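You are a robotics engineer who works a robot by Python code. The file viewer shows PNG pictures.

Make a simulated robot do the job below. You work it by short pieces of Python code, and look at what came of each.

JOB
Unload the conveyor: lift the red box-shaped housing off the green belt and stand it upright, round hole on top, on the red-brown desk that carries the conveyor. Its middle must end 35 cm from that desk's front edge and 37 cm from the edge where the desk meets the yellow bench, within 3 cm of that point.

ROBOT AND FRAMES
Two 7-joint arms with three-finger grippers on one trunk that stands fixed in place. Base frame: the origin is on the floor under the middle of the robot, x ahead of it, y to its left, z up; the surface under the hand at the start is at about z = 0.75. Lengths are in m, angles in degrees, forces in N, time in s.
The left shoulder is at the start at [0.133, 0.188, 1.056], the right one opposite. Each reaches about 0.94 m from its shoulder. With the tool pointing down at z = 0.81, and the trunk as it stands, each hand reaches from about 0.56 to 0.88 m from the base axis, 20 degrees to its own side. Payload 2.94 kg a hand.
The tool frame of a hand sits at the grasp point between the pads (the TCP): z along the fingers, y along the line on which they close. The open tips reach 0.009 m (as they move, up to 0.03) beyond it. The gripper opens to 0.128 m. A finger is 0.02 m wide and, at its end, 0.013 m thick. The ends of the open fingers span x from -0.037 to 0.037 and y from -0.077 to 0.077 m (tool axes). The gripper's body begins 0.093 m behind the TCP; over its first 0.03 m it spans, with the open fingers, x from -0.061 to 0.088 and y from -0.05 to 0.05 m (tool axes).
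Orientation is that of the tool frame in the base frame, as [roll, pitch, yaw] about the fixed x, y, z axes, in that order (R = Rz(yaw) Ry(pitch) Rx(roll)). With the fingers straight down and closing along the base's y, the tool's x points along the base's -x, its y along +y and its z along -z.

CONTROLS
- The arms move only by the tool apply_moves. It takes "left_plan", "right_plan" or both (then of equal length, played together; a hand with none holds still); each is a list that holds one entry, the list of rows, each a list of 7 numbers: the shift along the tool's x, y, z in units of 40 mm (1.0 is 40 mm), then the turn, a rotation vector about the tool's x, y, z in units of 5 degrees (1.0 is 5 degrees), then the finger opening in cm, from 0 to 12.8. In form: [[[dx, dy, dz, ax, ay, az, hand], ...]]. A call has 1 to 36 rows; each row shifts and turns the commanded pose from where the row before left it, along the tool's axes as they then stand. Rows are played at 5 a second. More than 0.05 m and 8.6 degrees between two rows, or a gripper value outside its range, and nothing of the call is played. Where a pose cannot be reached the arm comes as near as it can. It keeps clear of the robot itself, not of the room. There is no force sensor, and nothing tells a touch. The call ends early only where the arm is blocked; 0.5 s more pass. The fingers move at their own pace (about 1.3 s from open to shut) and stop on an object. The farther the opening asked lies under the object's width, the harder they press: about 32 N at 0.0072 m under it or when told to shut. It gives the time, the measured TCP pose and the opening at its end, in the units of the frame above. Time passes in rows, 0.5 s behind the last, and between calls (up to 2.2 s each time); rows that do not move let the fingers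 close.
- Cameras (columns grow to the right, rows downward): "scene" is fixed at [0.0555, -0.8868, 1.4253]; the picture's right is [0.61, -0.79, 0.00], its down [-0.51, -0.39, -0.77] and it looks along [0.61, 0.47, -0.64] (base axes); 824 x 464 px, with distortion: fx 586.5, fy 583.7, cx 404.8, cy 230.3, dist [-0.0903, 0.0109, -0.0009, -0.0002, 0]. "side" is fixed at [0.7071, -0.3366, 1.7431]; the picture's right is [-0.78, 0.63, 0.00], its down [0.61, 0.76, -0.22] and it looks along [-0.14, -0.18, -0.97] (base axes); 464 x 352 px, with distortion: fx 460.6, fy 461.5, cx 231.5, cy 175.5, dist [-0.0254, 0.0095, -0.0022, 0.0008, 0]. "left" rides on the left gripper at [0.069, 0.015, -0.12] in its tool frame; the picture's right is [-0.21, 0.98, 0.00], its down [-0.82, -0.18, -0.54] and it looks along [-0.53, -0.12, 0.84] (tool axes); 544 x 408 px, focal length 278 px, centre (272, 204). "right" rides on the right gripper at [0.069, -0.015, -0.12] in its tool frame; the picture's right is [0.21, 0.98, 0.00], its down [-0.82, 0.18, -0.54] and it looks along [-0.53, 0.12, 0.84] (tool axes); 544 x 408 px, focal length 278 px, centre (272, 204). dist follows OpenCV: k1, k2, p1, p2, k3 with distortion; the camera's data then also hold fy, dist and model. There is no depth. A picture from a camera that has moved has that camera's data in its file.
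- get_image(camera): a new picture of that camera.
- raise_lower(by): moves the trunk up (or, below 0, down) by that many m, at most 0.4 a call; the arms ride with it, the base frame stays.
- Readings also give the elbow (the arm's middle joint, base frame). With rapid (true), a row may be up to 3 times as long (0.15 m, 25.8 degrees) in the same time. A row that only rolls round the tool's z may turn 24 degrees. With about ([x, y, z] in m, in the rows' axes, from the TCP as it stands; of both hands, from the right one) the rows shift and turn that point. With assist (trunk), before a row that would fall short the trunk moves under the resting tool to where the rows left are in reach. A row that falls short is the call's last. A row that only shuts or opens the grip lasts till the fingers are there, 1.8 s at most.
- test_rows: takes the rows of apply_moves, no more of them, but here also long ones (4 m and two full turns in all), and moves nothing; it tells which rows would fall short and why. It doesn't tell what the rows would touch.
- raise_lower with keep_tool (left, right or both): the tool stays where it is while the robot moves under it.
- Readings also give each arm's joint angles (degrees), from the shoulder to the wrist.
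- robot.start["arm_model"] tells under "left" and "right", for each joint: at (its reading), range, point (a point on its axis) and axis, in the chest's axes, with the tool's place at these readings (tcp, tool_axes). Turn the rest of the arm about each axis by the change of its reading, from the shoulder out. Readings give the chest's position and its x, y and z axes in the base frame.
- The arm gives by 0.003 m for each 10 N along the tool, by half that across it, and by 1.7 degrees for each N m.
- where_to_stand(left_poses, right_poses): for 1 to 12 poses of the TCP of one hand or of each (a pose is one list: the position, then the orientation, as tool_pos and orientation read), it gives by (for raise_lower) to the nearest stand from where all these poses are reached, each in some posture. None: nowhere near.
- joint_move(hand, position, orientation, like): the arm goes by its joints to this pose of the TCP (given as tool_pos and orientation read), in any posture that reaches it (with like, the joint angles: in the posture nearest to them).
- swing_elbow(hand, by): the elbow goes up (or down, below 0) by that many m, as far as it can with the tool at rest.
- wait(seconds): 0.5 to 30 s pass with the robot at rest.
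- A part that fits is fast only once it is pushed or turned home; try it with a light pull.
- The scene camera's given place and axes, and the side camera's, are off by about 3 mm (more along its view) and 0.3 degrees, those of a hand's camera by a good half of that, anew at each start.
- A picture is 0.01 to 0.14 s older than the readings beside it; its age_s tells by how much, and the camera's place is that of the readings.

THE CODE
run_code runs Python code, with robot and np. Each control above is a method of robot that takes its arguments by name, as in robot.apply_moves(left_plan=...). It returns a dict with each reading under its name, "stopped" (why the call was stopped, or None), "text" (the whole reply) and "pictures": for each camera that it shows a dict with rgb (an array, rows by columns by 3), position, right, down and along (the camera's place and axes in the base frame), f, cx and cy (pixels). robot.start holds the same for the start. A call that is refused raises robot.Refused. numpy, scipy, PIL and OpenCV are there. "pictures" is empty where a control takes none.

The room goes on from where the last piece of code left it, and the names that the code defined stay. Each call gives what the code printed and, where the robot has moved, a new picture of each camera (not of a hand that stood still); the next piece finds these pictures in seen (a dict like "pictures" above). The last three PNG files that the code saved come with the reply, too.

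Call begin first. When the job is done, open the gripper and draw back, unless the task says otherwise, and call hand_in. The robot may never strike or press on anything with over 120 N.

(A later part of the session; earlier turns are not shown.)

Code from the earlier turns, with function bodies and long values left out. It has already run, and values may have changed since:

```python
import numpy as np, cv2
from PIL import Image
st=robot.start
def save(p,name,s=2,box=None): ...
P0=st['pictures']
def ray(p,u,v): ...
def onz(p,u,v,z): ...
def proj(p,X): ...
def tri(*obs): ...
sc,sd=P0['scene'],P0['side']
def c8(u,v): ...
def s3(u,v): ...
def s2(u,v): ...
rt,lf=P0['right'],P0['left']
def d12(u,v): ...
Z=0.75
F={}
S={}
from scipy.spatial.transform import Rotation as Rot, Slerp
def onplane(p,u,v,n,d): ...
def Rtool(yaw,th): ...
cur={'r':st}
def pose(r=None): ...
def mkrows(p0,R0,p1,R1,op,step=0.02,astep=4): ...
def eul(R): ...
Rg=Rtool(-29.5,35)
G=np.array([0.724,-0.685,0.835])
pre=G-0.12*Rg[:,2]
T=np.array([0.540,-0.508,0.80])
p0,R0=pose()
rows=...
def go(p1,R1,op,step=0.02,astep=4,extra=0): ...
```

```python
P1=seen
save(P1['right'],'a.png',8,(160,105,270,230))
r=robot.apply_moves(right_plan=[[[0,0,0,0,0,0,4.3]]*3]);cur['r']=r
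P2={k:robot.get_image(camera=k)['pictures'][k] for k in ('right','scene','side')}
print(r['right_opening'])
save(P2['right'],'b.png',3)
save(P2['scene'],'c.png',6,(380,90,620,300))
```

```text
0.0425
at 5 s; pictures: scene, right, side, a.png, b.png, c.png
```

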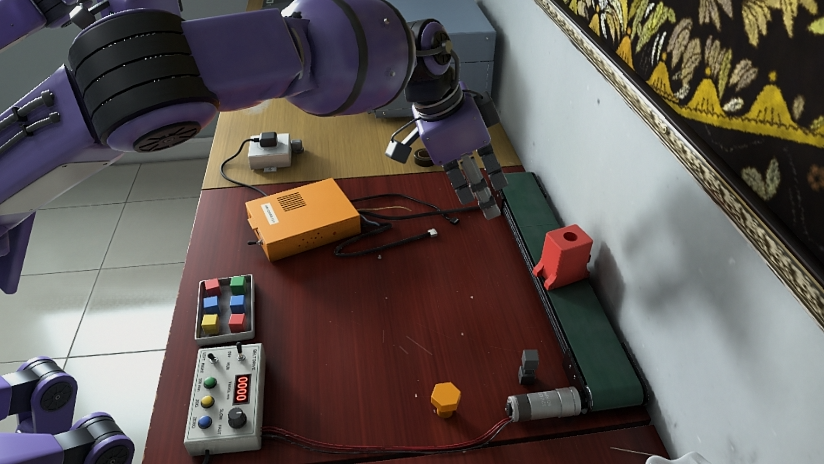

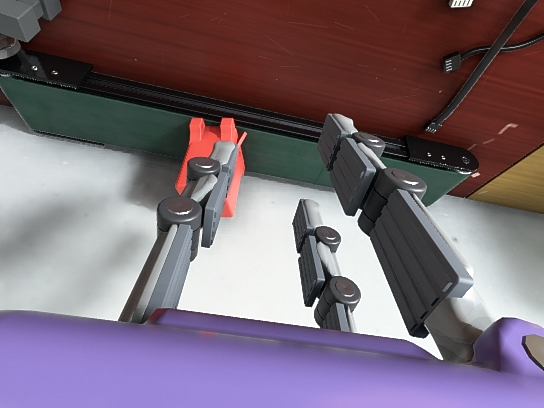

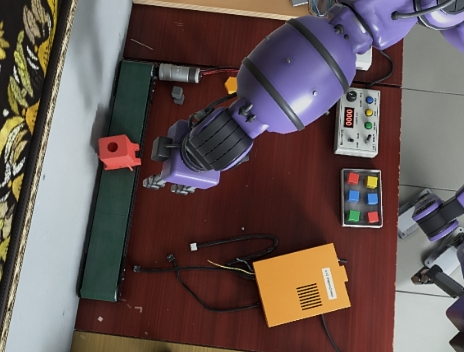

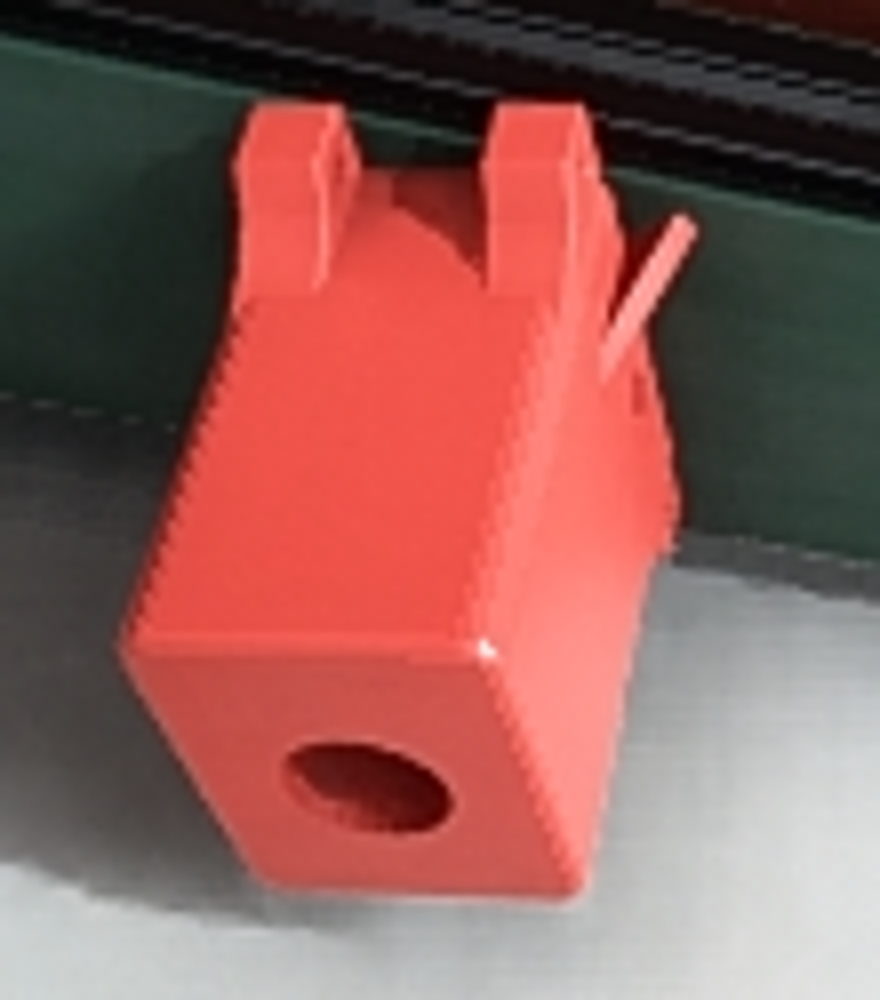

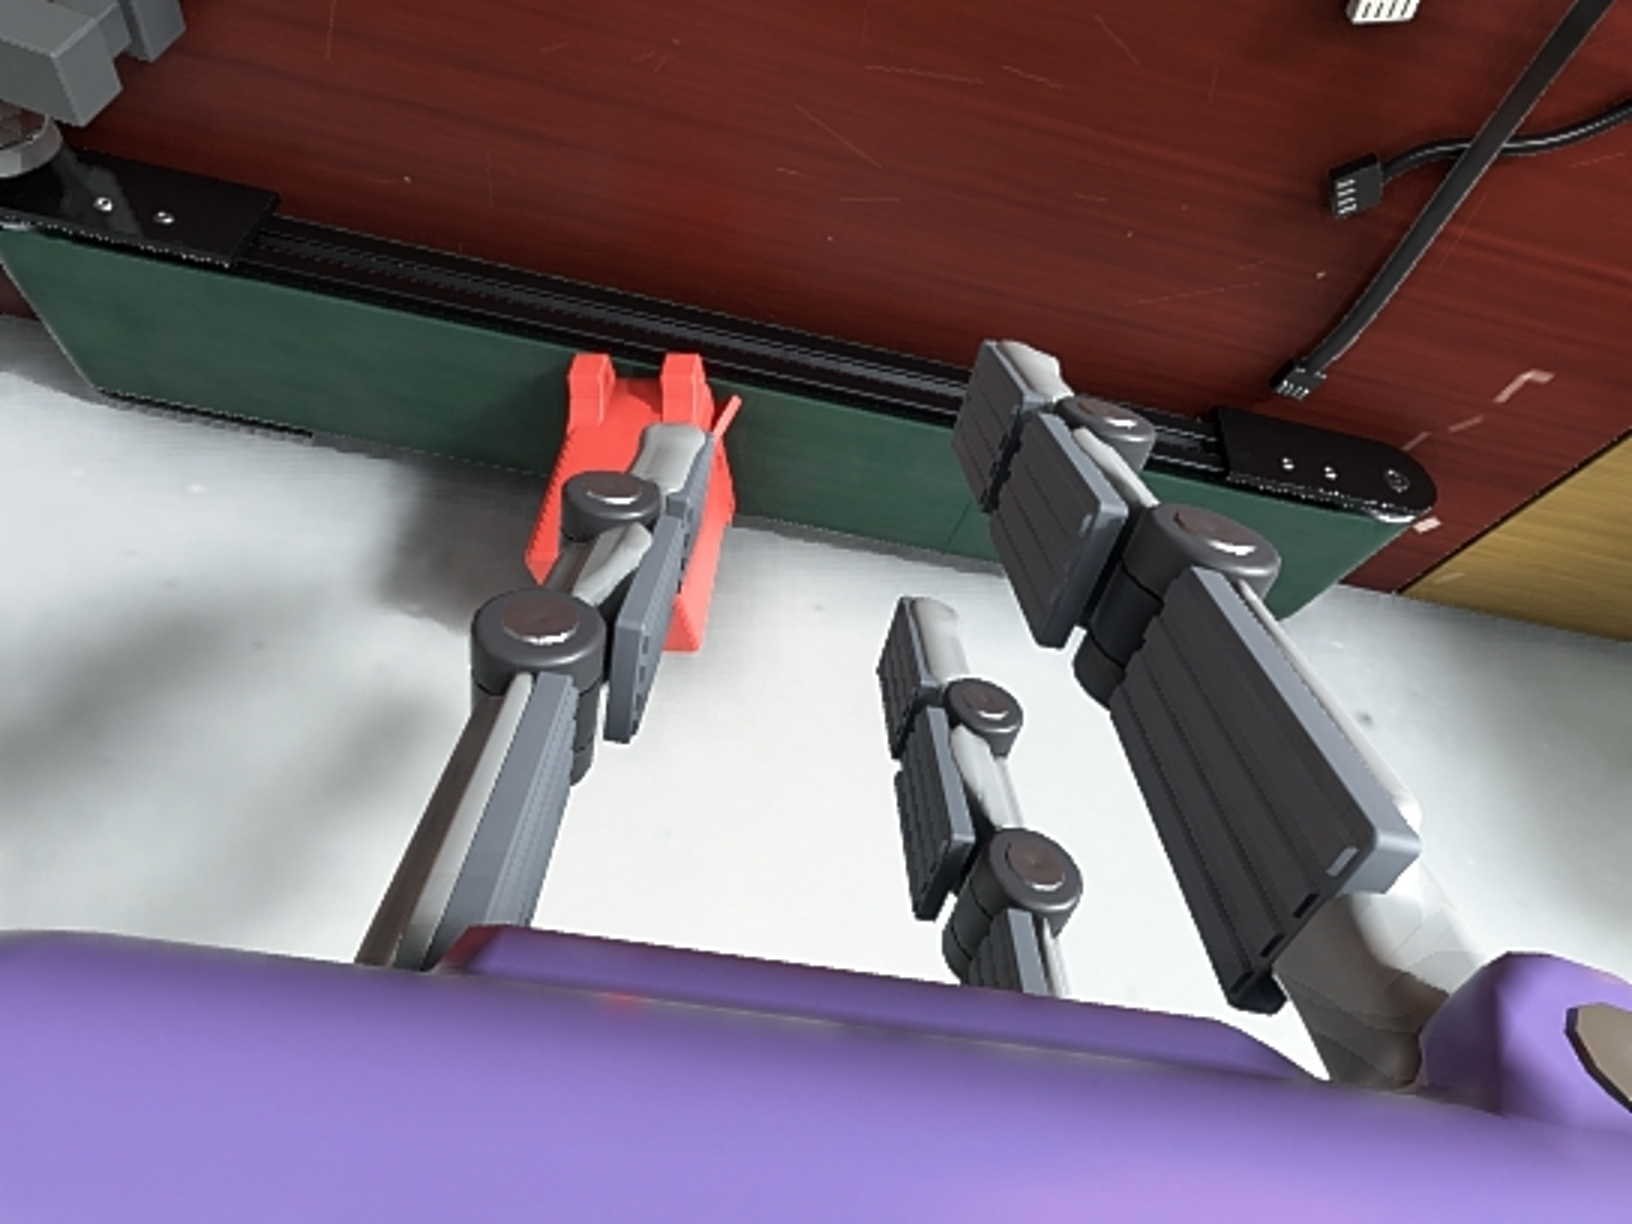

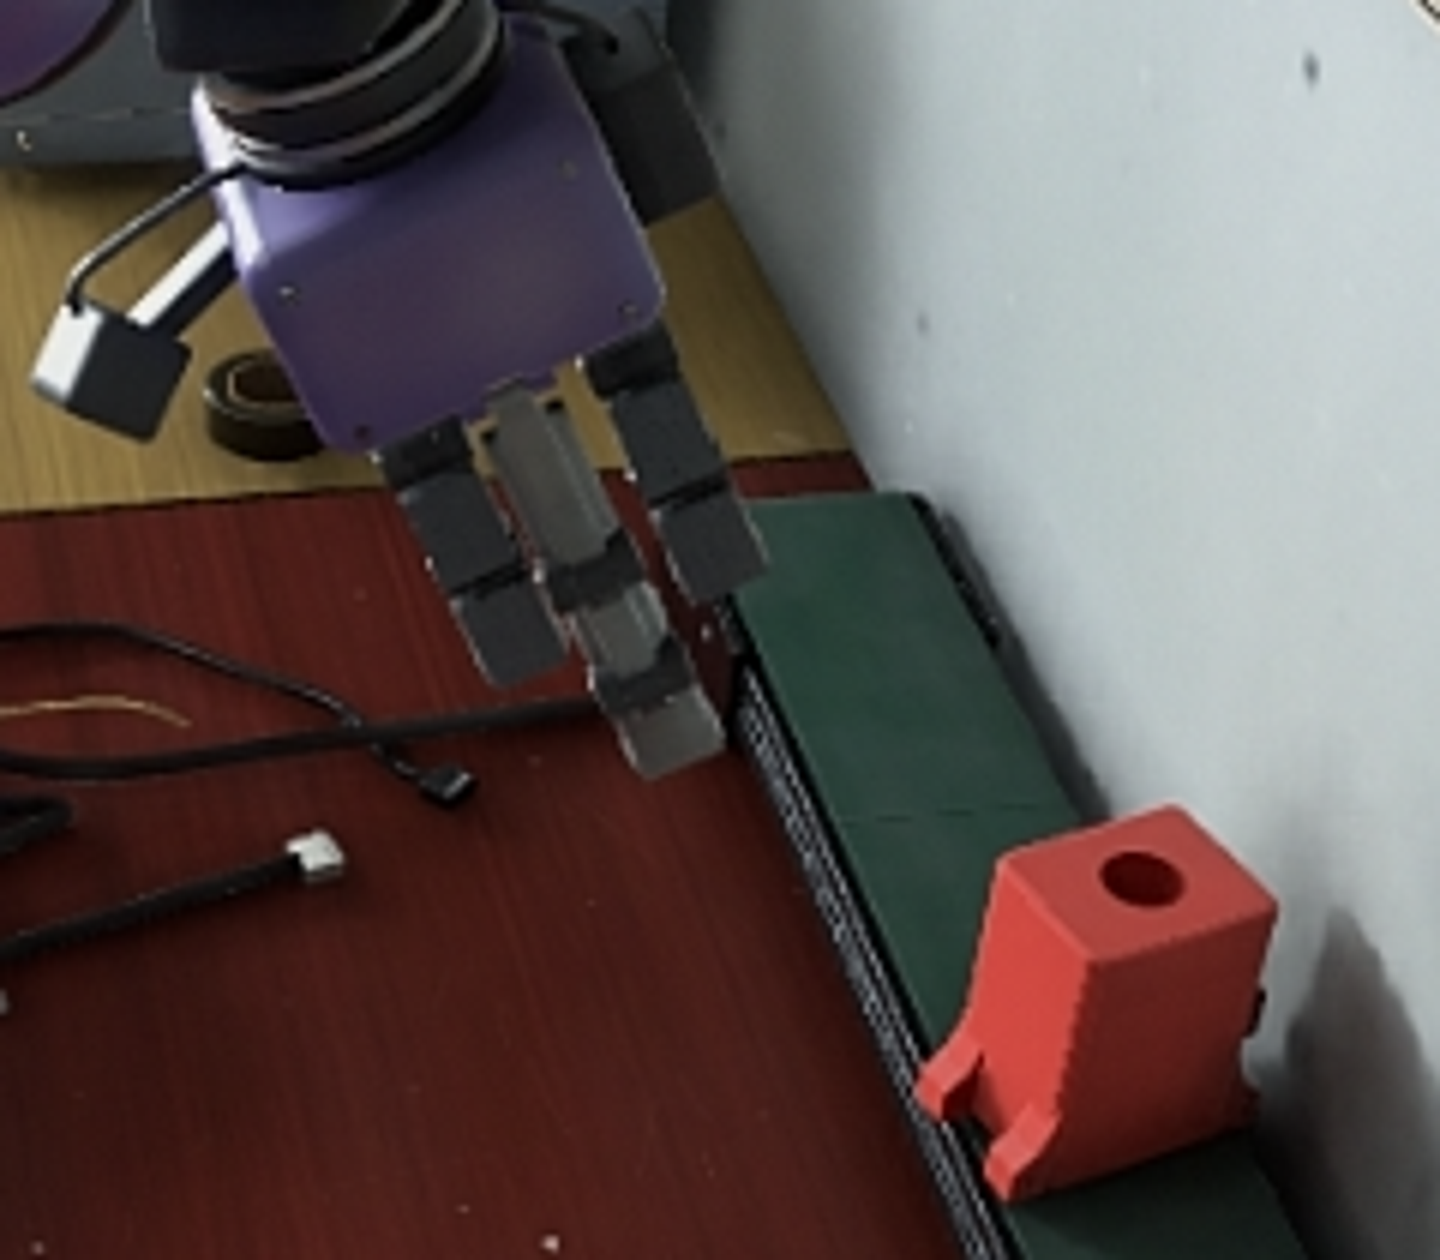

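```python
r1=P1['right']
def r8(u,v): return (160+u/8-.5,105+v/8-.5)
def c6(u,v): return (380+u/6-.5,90+v/6-.5)
H,e=tri((sc,*c8(563,291)),(sd,*s3(338,439)),(rt,*s3(245,868)),(r1,*r8(367,788)));print('hole',H,e)
C=[]
for a,b,c in [((372,265),(510,420),(487,650)),((605,190),(185,470),(588,900)),((745,325),(158,222),(258,888)),((495,405),(487,170),(120,648))]:
    X,e=tri((sc,*c8(*a)),(sd,*d12(*b)),(r1,*r8(*c)));C.append(X);print(X,e,onz(r1,*r8(*c),0.866))
C=np.array(C);print('centre',C.mean(0))
hh=(C[1]-C[0]+C[2]-C[3])/2; ww=(C[0]-C[3]+C[1]-C[2])/2
print(np.linalg.norm(hh),np.degrees(np.arctan2(hh[1],hh[0])),np.linalg.norm(ww),np.degrees(np.arctan2(ww[1],ww[0])))
B=Rot.from_euler('z',-29.5,degrees=True).as_matrix()
def loc(X): return B.T@(X-[*C.mean(0)[:2],0])
X,e=tri((sd,*d12(570,608)),(r1,*r8(686,220)),(rt,*s3(409,755)),(lf,*s3(47,872)));print('pin tip',loc(X),e)
X,e=tri((sd,*d12(508,535)),(r1,*r8(603,375)),(rt,*s3(378,778)));print('pin root',loc(X),e)
X,e=tri((sc,*c8(385,722)),(r1,*r8(257,102)),(rt,*s3(330,677)));print('foot',loc(X),e)
X,e=tri((sc,*c8(295,613)),(r1,*r8(503,102)),(rt,*s3(388,709)));print('foot',loc(X),e)
print('rear foot',loc(onz(sc,*c8(715,615),0.786)),loc(onz(sd,*d12(240,603),0.786)),loc(onz(r1,*r8(680,505),0.786)))
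p,R=pose()
for nm,a,b in [('near f tip',(497,688),(985,340)),('near f tip2',(570,655),(952,440)),('far f tip',(695,603),(900,598)),('far f tip2',(768,568),(877,668))]:
    X,e=tri((P2['scene'],*c6(*a)),(P2['right'],*s3(*b)));print(nm,R.T@(X-p),e)
# wall from the hand camera
print(onz(r1,*s3(1398,592),0.75),onz(r1,*s3(1630,640),0.75),onz(r1,*s3(1630,430),0.75))
```

```text
hole [ 0.7269 -0.6857  0.8659] [0.004, 0.004, 0.0007, 0.001]
[ 0.7138 -0.6536  0.864 ] [0.0041, 0.0041, 0.0009] [ 0.7129 -0.651   0.866 ]
[ 0.7609 -0.6793  0.8648] [0.0045, 0.0046, 0.0015] [ 0.7609 -0.6772  0.866 ]
[ 0.7391 -0.7175  0.8654] [0.0045, 0.0043, 0.0003] [ 0.7388 -0.717   0.866 ]
[ 0.6915 -0.6901  0.8653] [0.005, 0.0044, 0.0014] [ 0.6928 -0.6897  0.866 ]
centre [ 0.7263 -0.6851  0.8649]
0.05426786284639959 -29.295201883015146 0.04344758981621802 59.51168807619506
pin tip [-0.0178  0.0311  0.7882] [0.0022, 0.0028, 0.001, 0.003]
pin root [-0.0104  0.0232  0.8053] [0.0023, 0.001, 0.0031]
foot [-0.0402 -0.0204  0.7871] [0.0019, 0.0007, 0.0012]
foot [-0.0399  0.0111  0.7869] [0.0016, 0.0013, 0.0017]
rear foot [ 0.0345 -0.0221  0.786 ] [0.0431 0.0201 0.786 ] [0.0398 0.0224 0.786 ]
near f tip [0.0398 0.0211 0.0301] [0.0018, 0.0018]
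near f tip2 [0.0203 0.021  0.03  ] [0.0012, 0.0012]
far f tip [-0.0139  0.0199  0.0289] [0.002, 0.002]
far f tip2 [-0.0332  0.0201  0.0288] [0.0013, 0.0013]
[ 1.0132 -0.4594  0.75  ] [ 1.1086 -0.3648  0.75  ] [ 0.9322 -0.378   0.75  ]
at 5 s; pictures: none, as the robot has not moved
```

```python
Rg=Rtool(-29.5,30)
Hc=np.array([0.7265,-0.6850,0])
G=Hc+B@np.array([-0.010,0,0.856]);pre=G-0.08*Rg[:,2]
print(G,pre)
r=go(pre,Rg,7.6,0.015,3,extra=1)
```

```text
[ 0.7178 -0.6801  0.856 ] [ 0.683  -0.6604  0.9253]
None 6.8 [0.6827, -0.6615, 0.9261] [-179.6, 30.1, 150.5] 0.0763 [-9.8, 125.3, 21.7, 60.7, 118.2, -49.5, 18.7] [0.2642, -0.491, 1.1788] [0.0833, 0.0005, 1.0501]
at 7 s; pictures: scene, right, side
```

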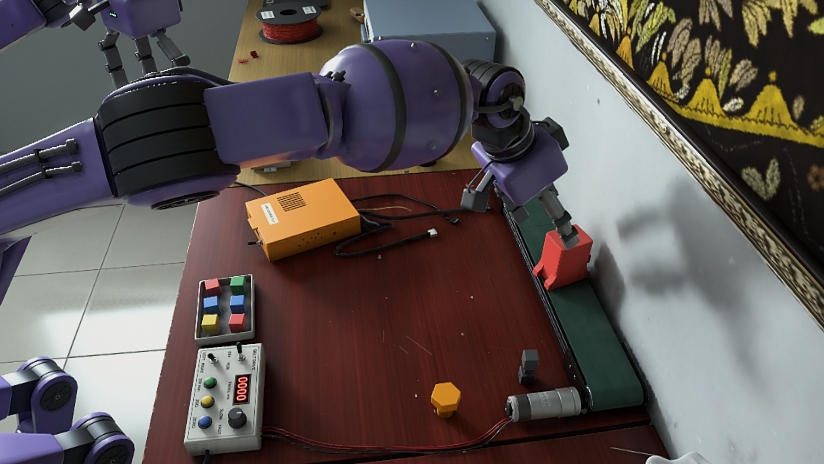

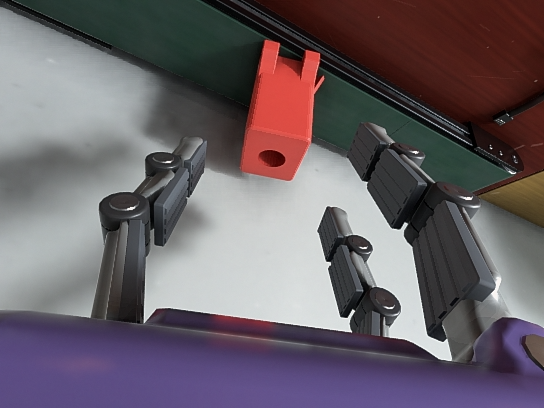

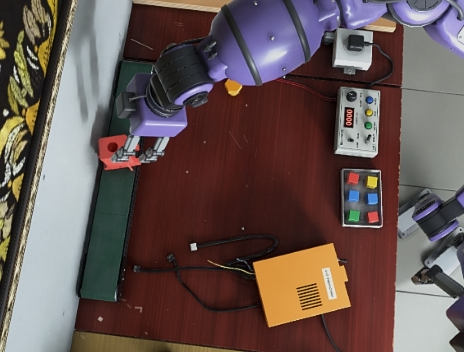

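```python
def overlay(p,c,name,s=3,yaw=-29.5,zt=0.8655,hgt=0.079):
    Bm=Rot.from_euler('z',yaw,degrees=True).as_matrix()
    im=cv2.resize(p['rgb'],None,fx=s,fy=s,interpolation=cv2.INTER_CUBIC)
    V=np.array([[a*.027,b*.0217,z] for z in (zt,zt-hgt) for a,b in ((-1,-1),(1,-1),(1,1),(-1,1))])@Bm.T+[c[0],c[1],0]
    q=((proj(p,V)+.5)*s).astype(int)
    for i,j in [(0,1),(1,2),(2,3),(3,0),(4,5),(5,6),(6,7),(7,4),(0,4),(1,5),(2,6),(3,7)]:
        cv2.line(im,tuple(map(int,q[i])),tuple(map(int,q[j])),(0,255,255),1)
    Image.fromarray(im).save(name)
overlay(seen['right'],Hc,'a.png')
print(loc(onz(seen['right'],271.5,157.5,0.8655)))
r=go(G-0.03*Rg[:,2],Rg,7.6,0.008,3,extra=1)
```

```text
[-0.0005  0.0027  0.8655]
None 8.6 [0.7045, -0.6695, 0.8814] [179.8, 30.2, 150.4] 0.0763 [-27.5, 130.3, 28.2, 52.2, 130.3, -43.6, 12.0] [0.3006, -0.4739, 1.1618] [0.0835, 0.0004, 1.0501]
at 9 s; pictures: scene, right, side, a.png
```

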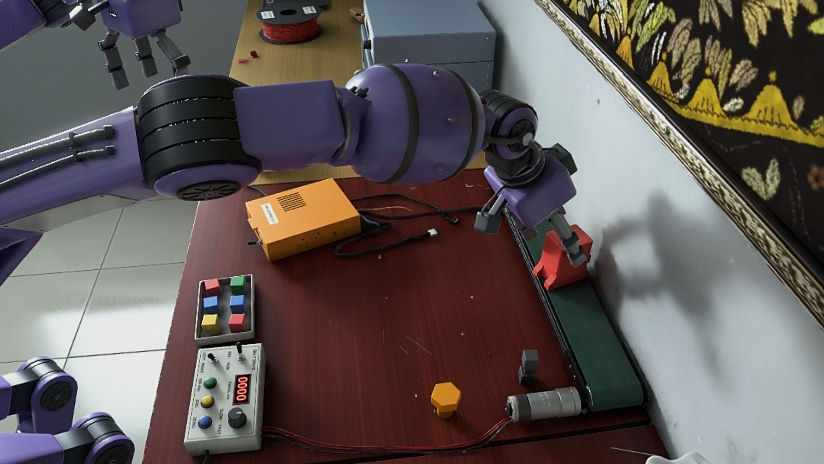

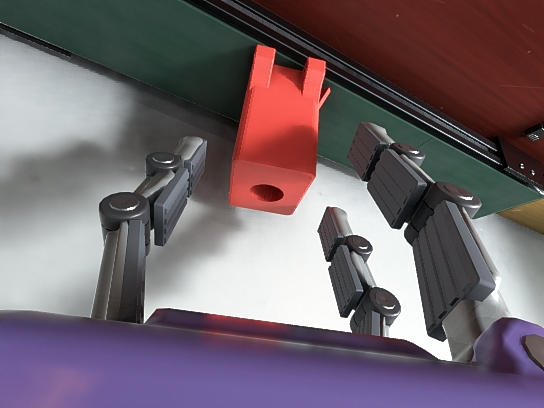

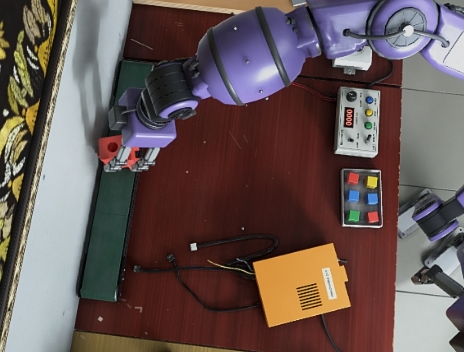

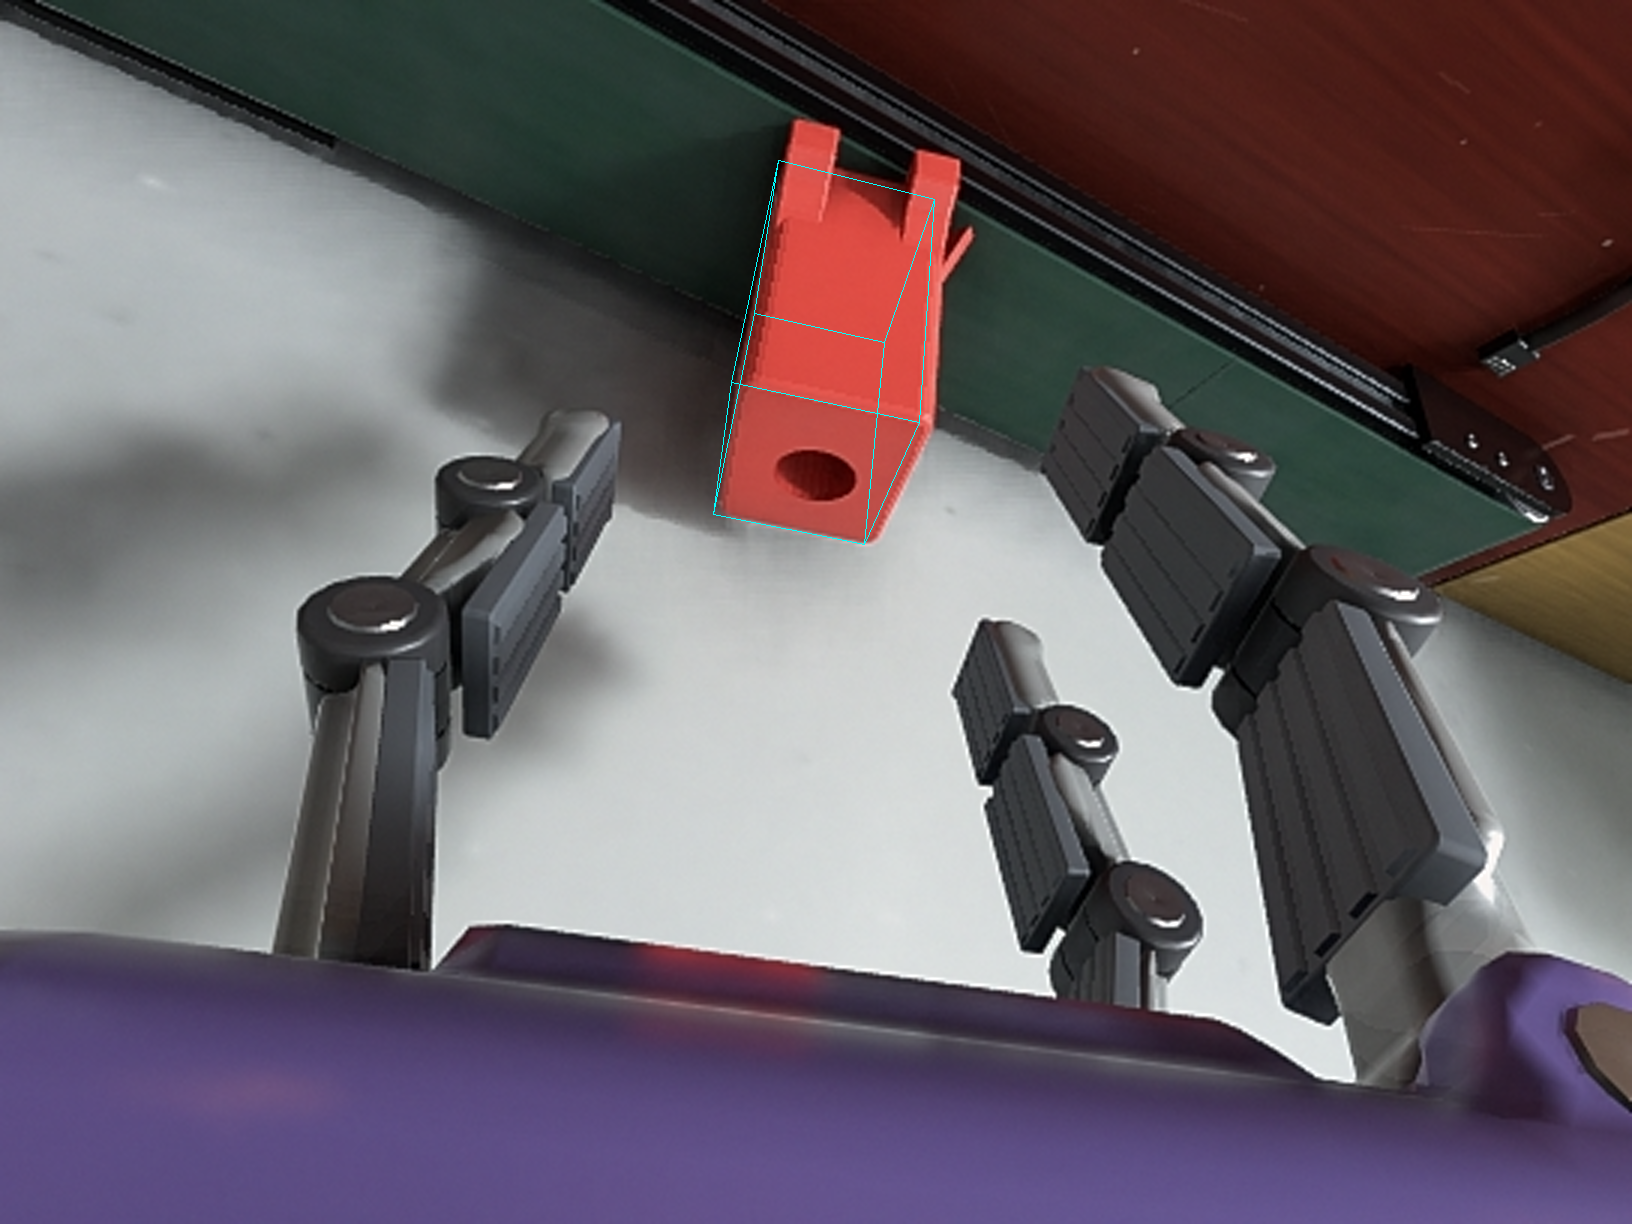

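```python
print(loc(onz(seen['right'],266.5,192.5,0.8655)))
G=Hc+B@np.array([-0.010,0.0015,0.856])
r=go(G,Rg,7.6,0.006,3,extra=2)
```

```text
[-0.0023  0.0026  0.8655]
None 10.3 [0.7184, -0.6792, 0.8543] [179.8, 30.2, 150.4] 0.0763 [-39.9, 134.2, 34.0, 43.2, 139.0, -42.8, 5.8] [0.3246, -0.4652, 1.1359] [0.0834, 0.0004, 1.0501]
at 10 s; pictures: scene, right, side
```

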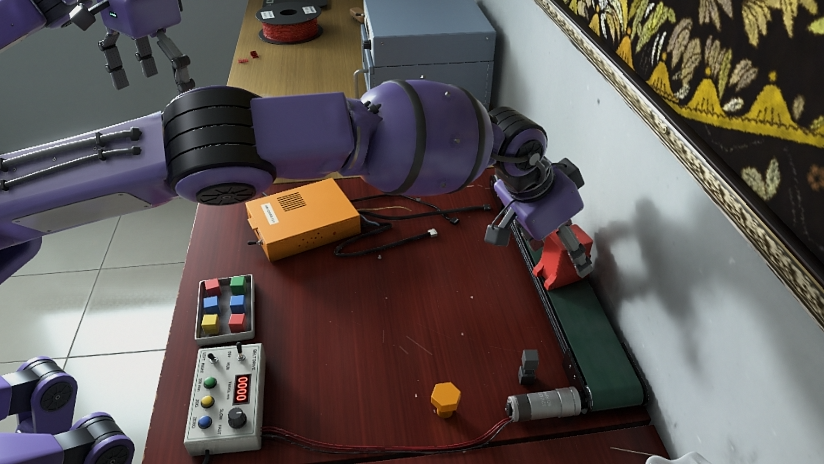

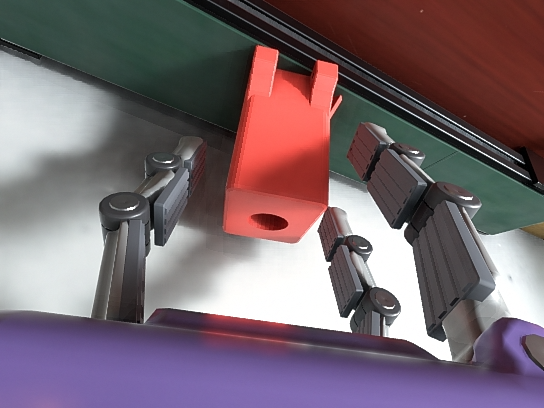

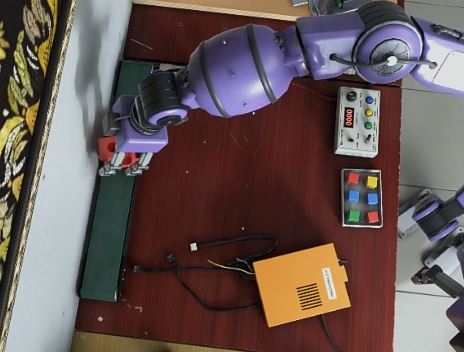

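```python
Pb=seen
rows=[[0,0,0,0,0,0,o] for o in (6.0,5.0,4.4,3.9,3.4,3.4,3.4)]
r=robot.apply_moves(right_plan=[rows]);cur['r']=r;print(r['text'])
```

```text
t: 13.1
left_tool_pos: [0.4779, -0.0894, 1.0302]
left_orientation: [180.0, 0.0, -179.9]
left_opening: 0.1278
left_joint angles: [131.6, 37.2, -50.5, 101.2, 104.1, -115.2, 98.1]
left_elbow: [0.4943, 0.2099, 1.1198]
right_tool_pos: [0.7183, -0.6791, 0.8542]
right_orientation: [179.8, 29.9, 150.7]
right_opening: 0.0458
right_joint angles: [-40.5, 134.3, 34.7, 42.4, 139.7, -43.5, 4.7]
right_elbow: [0.3241, -0.4626, 1.1361]
right joints allow a turn about the tool's z of: [170.0, -180.0]
trunk travel left (down, up): [-0.25, 0.297]
chest position: [0.0835, 0.0003, 1.0501]
chest axes: [[0.7985, 0.0, -0.602], [0.0, 1.0, 0.0], [0.602, 0.0, 0.7985]]
at 13 s; pictures: scene, right, side
```

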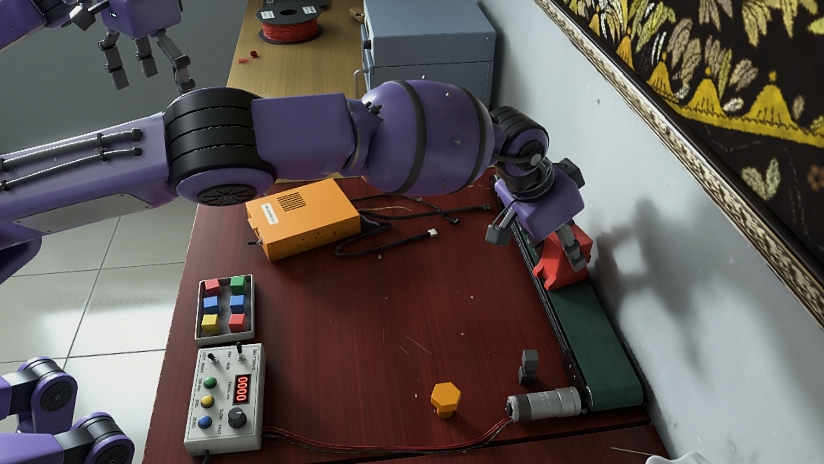

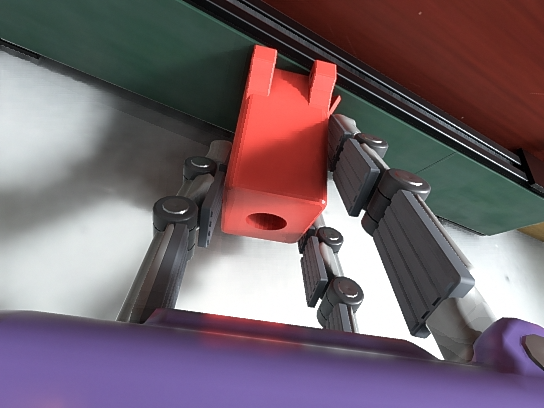

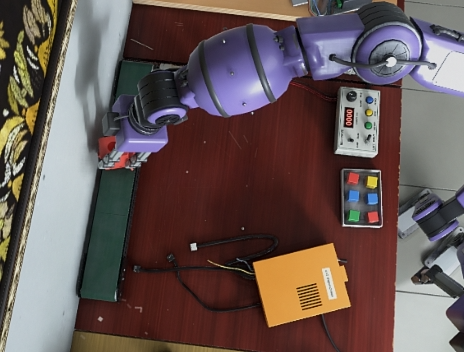

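```python
Pg=seen;pg,Rgm=pose()
nrm=np.array([1,-1,0])/2**.5; alo=np.array([1,1,0])/2**.5
r=go(pg+[0,0,0.05]-0.012*nrm,Rgm,3.4,0.007,3,extra=1)
```

```text
None 15.1 [0.7118, -0.6713, 0.9051] [179.8, 29.9, 150.7] 0.0458 [-28.4, 131.5, 30.9, 47.4, 131.9, -48.0, 9.1] [0.311, -0.47, 1.1654] [0.0835, 0.0003, 1.0501]
at 15 s; pictures: scene, right, side
```

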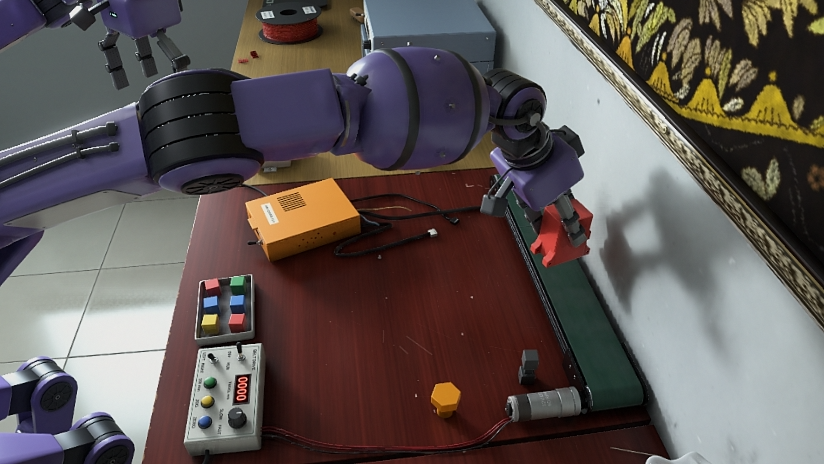

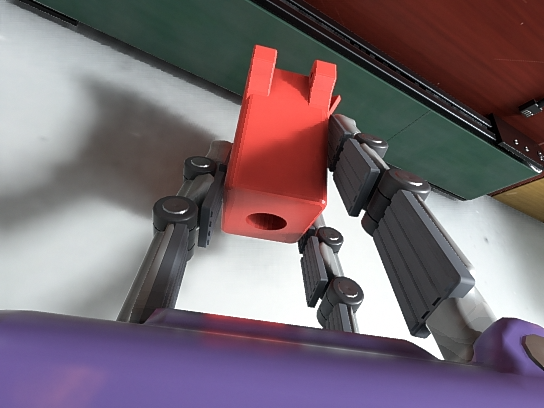

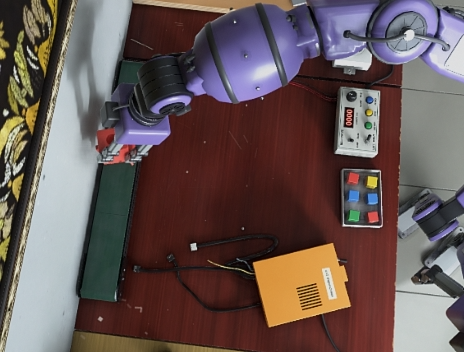

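```python
Tt=np.array([0.540,-0.508,0]);Tp=Tt+[-0.008,0.004,0]
p0,R0=pose()
rows=mkrows(p0,R0,Tp+[0,0,.905],Rgm,3.4,0.018)+mkrows(Tp+[0,0,.905],Rgm,Tp+[0,0,.815],Rgm,3.4,0.018)
t=robot.test_rows(right_plan=[rows])['text'];print(t)
if 'every row' in t:
    r=go(Tp+[0,0,.905],Rgm,3.4,0.018,3,extra=1)
    r=go(Tp+[0,0,.842],Rgm,3.4,0.012,3,extra=2)
```

```text
every row is in reach
None 18.8 [0.5313, -0.5036, 0.9065] [179.7, 30.2, 150.6] 0.0385 [7.2, 84.7, 47.0, 118.0, 68.3, -89.2, 52.3] [0.1218, -0.5628, 1.0098] [0.0835, 0.0003, 1.0501]
None 20.6 [0.5327, -0.5028, 0.8404] [180.0, 29.5, 150.8] 0.0344 [6.6, 82.5, 37.0, 118.4, 62.3, -81.7, 54.5] [0.1187, -0.5626, 0.9976] [0.0814, 0.0004, 1.0554]
at 21 s; pictures: scene, right, side
```

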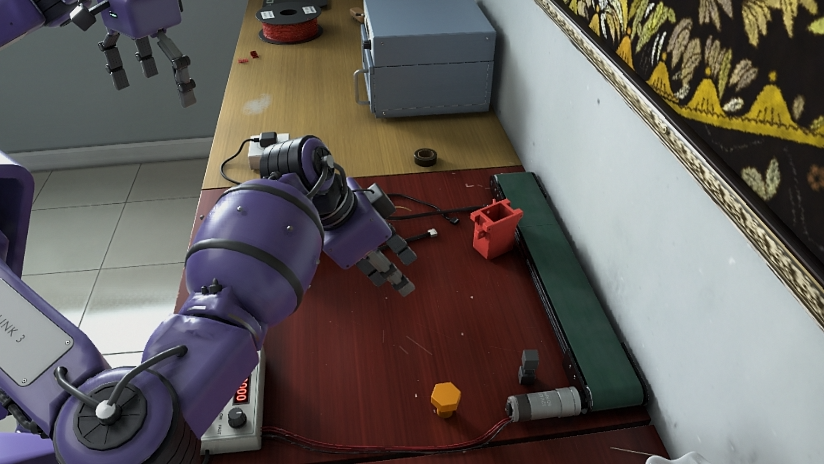

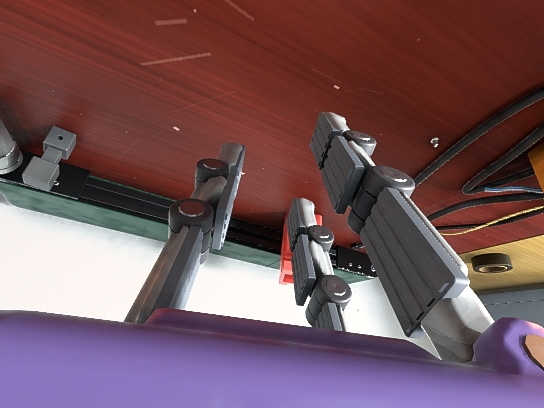

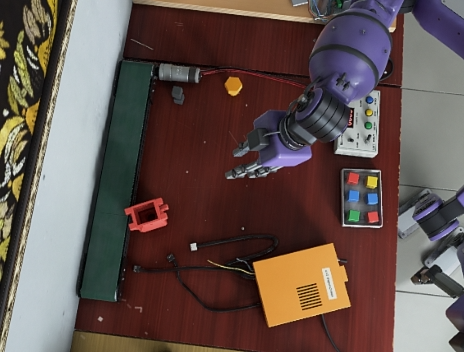

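```python
P3=seen
save(P3['scene'],'a.png',10,(450,180,550,280))
save(P3['side'],'b.png',12,(110,180,190,250))
d1=cv2.absdiff(P3['scene']['rgb'],sc['rgb']);d2=cv2.absdiff(P3['side']['rgb'],sd['rgb'])
im=np.zeros((464,824+464,3),np.uint8);im[:,:824]=d1;im[:352,824:]=d2
Image.fromarray(np.clip(im.astype(int)*3,0,255).astype(np.uint8)).save('c.png')
```

```text
at 21 s; pictures: a.png, b.png, c.png
```

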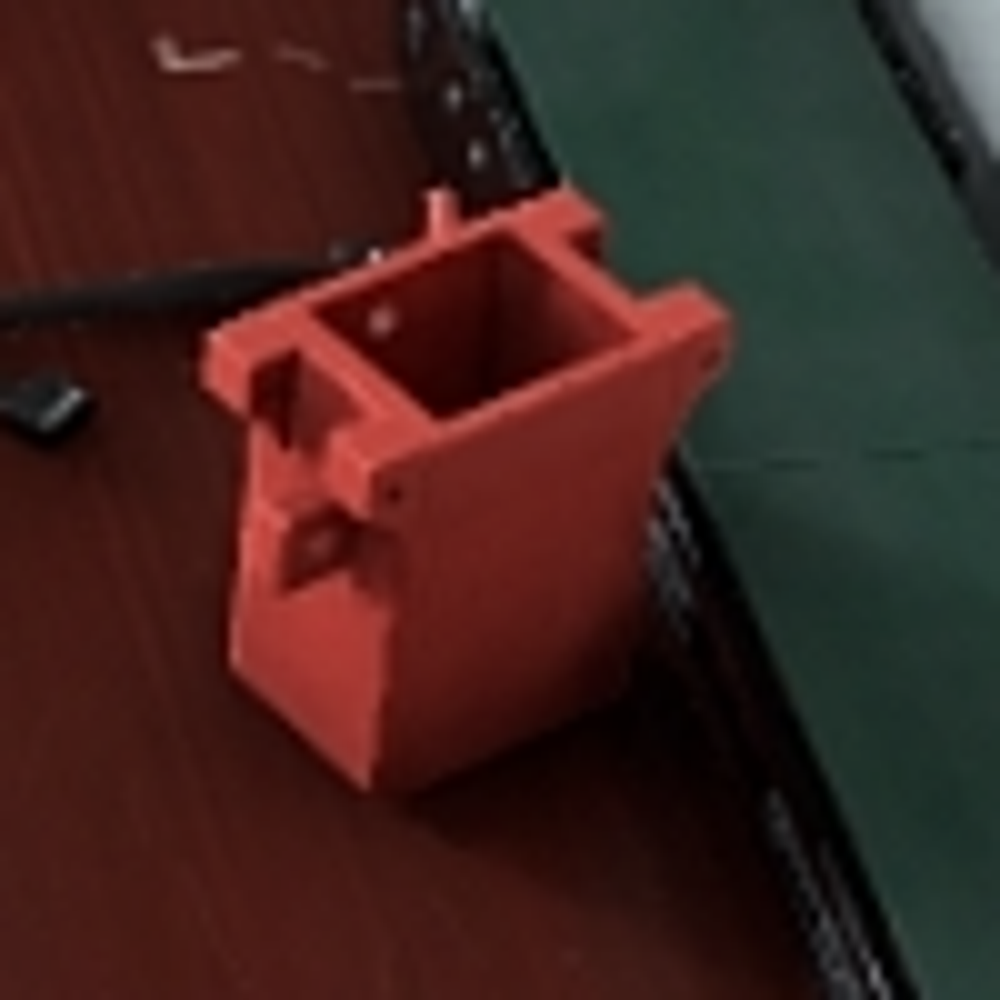

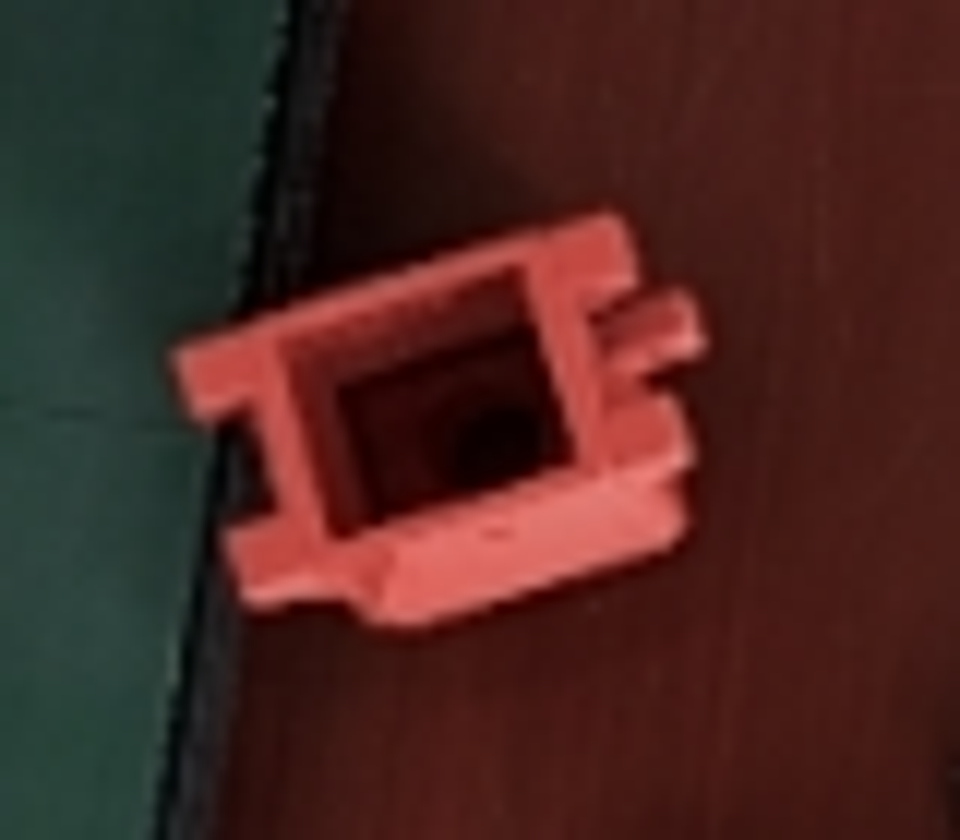

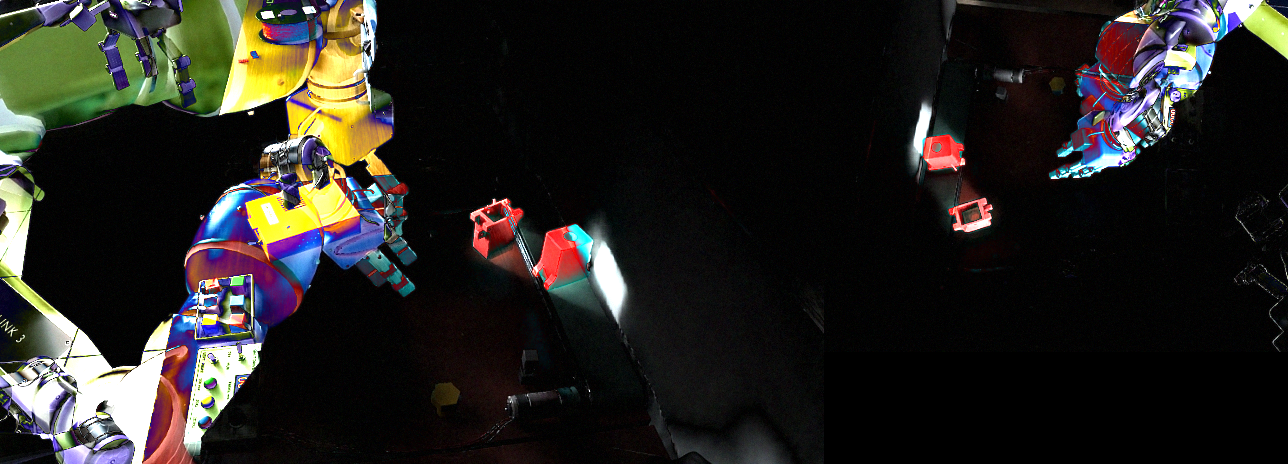

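```python
def a10(u,v): return (450+u/10-.5,180+v/10-.5)
def b12(u,v): return (110+u/12-.5,180+v/12-.5)
Q=[]
for a,b in [((313,313),(575,462)),((505,232),(330,537)),((640,330),(277,343)),((437,420),(527,265))]:
    X,e=tri((P3['scene'],*a10(*a)),(P3['side'],*b12(*b)));Q.append(X);print(X,e)
Q=np.array(Q);print(Q.mean(0))
hh=(Q[1]-Q[0]+Q[2]-Q[3])/2; ww=(Q[0]-Q[3]+Q[1]-Q[2])/2
print(np.linalg.norm(hh),np.degrees(np.arctan2(hh[1],hh[0])),np.linalg.norm(ww),np.degrees(np.arctan2(ww[1],ww[0])))
# pad shape in the tool frame (near finger's camera-side edge at x=0.037, thumb's at 0.01)
cam={'position':np.array([0.069,-0.015,-0.12]),'right':np.array([0.2157,0.9765,0]),'down':np.array([-0.8216,0.1817,-0.5403]),'along':np.array([-0.5277,0.1162,0.8415]),'f':277.9,'cx':272.,'cy':204.}
for q in [(985,340),(1025,400),(1035,415),(1100,510),(1190,570),(1375,835)]: print('near',onplane(cam,*s3(*q),[1,0,0],0.037))
for q in [(712,432),(700,492),(678,520),(645,617)]: print('thumb',onplane(cam,*s3(*q),[1,0,0],0.010))
save(Pg['right'],'a.png',5,(140,30,440,330))
```

```text
[ 0.7434 -0.524   0.8244] [0.0033, 0.0033]
[ 0.7825 -0.5387  0.8248] [0.004, 0.004]
[ 0.7705 -0.5707  0.8264] [0.0035, 0.0035]
[ 0.7299 -0.5556  0.8257] [0.0031, 0.0031]
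[ 0.7566 -0.5472  0.8253]
0.04254527294948057 -20.56175817508474 0.03429348543120351 68.12650672150288
near [0.037  0.0227 0.0317]
near [ 0.037   0.023  -0.0011]
near [ 0.037   0.023  -0.0074]
near [ 0.037   0.0235 -0.0375]
near [ 0.037   0.0297 -0.0484]
near [ 0.037   0.0285 -0.0829]
thumb [ 0.01   -0.0224  0.0304]
thumb [ 0.01   -0.0214  0.0039]
thumb [ 0.01   -0.0235 -0.0072]
thumb [ 0.01   -0.0237 -0.034 ]
at 21 s; pictures: a.png
```

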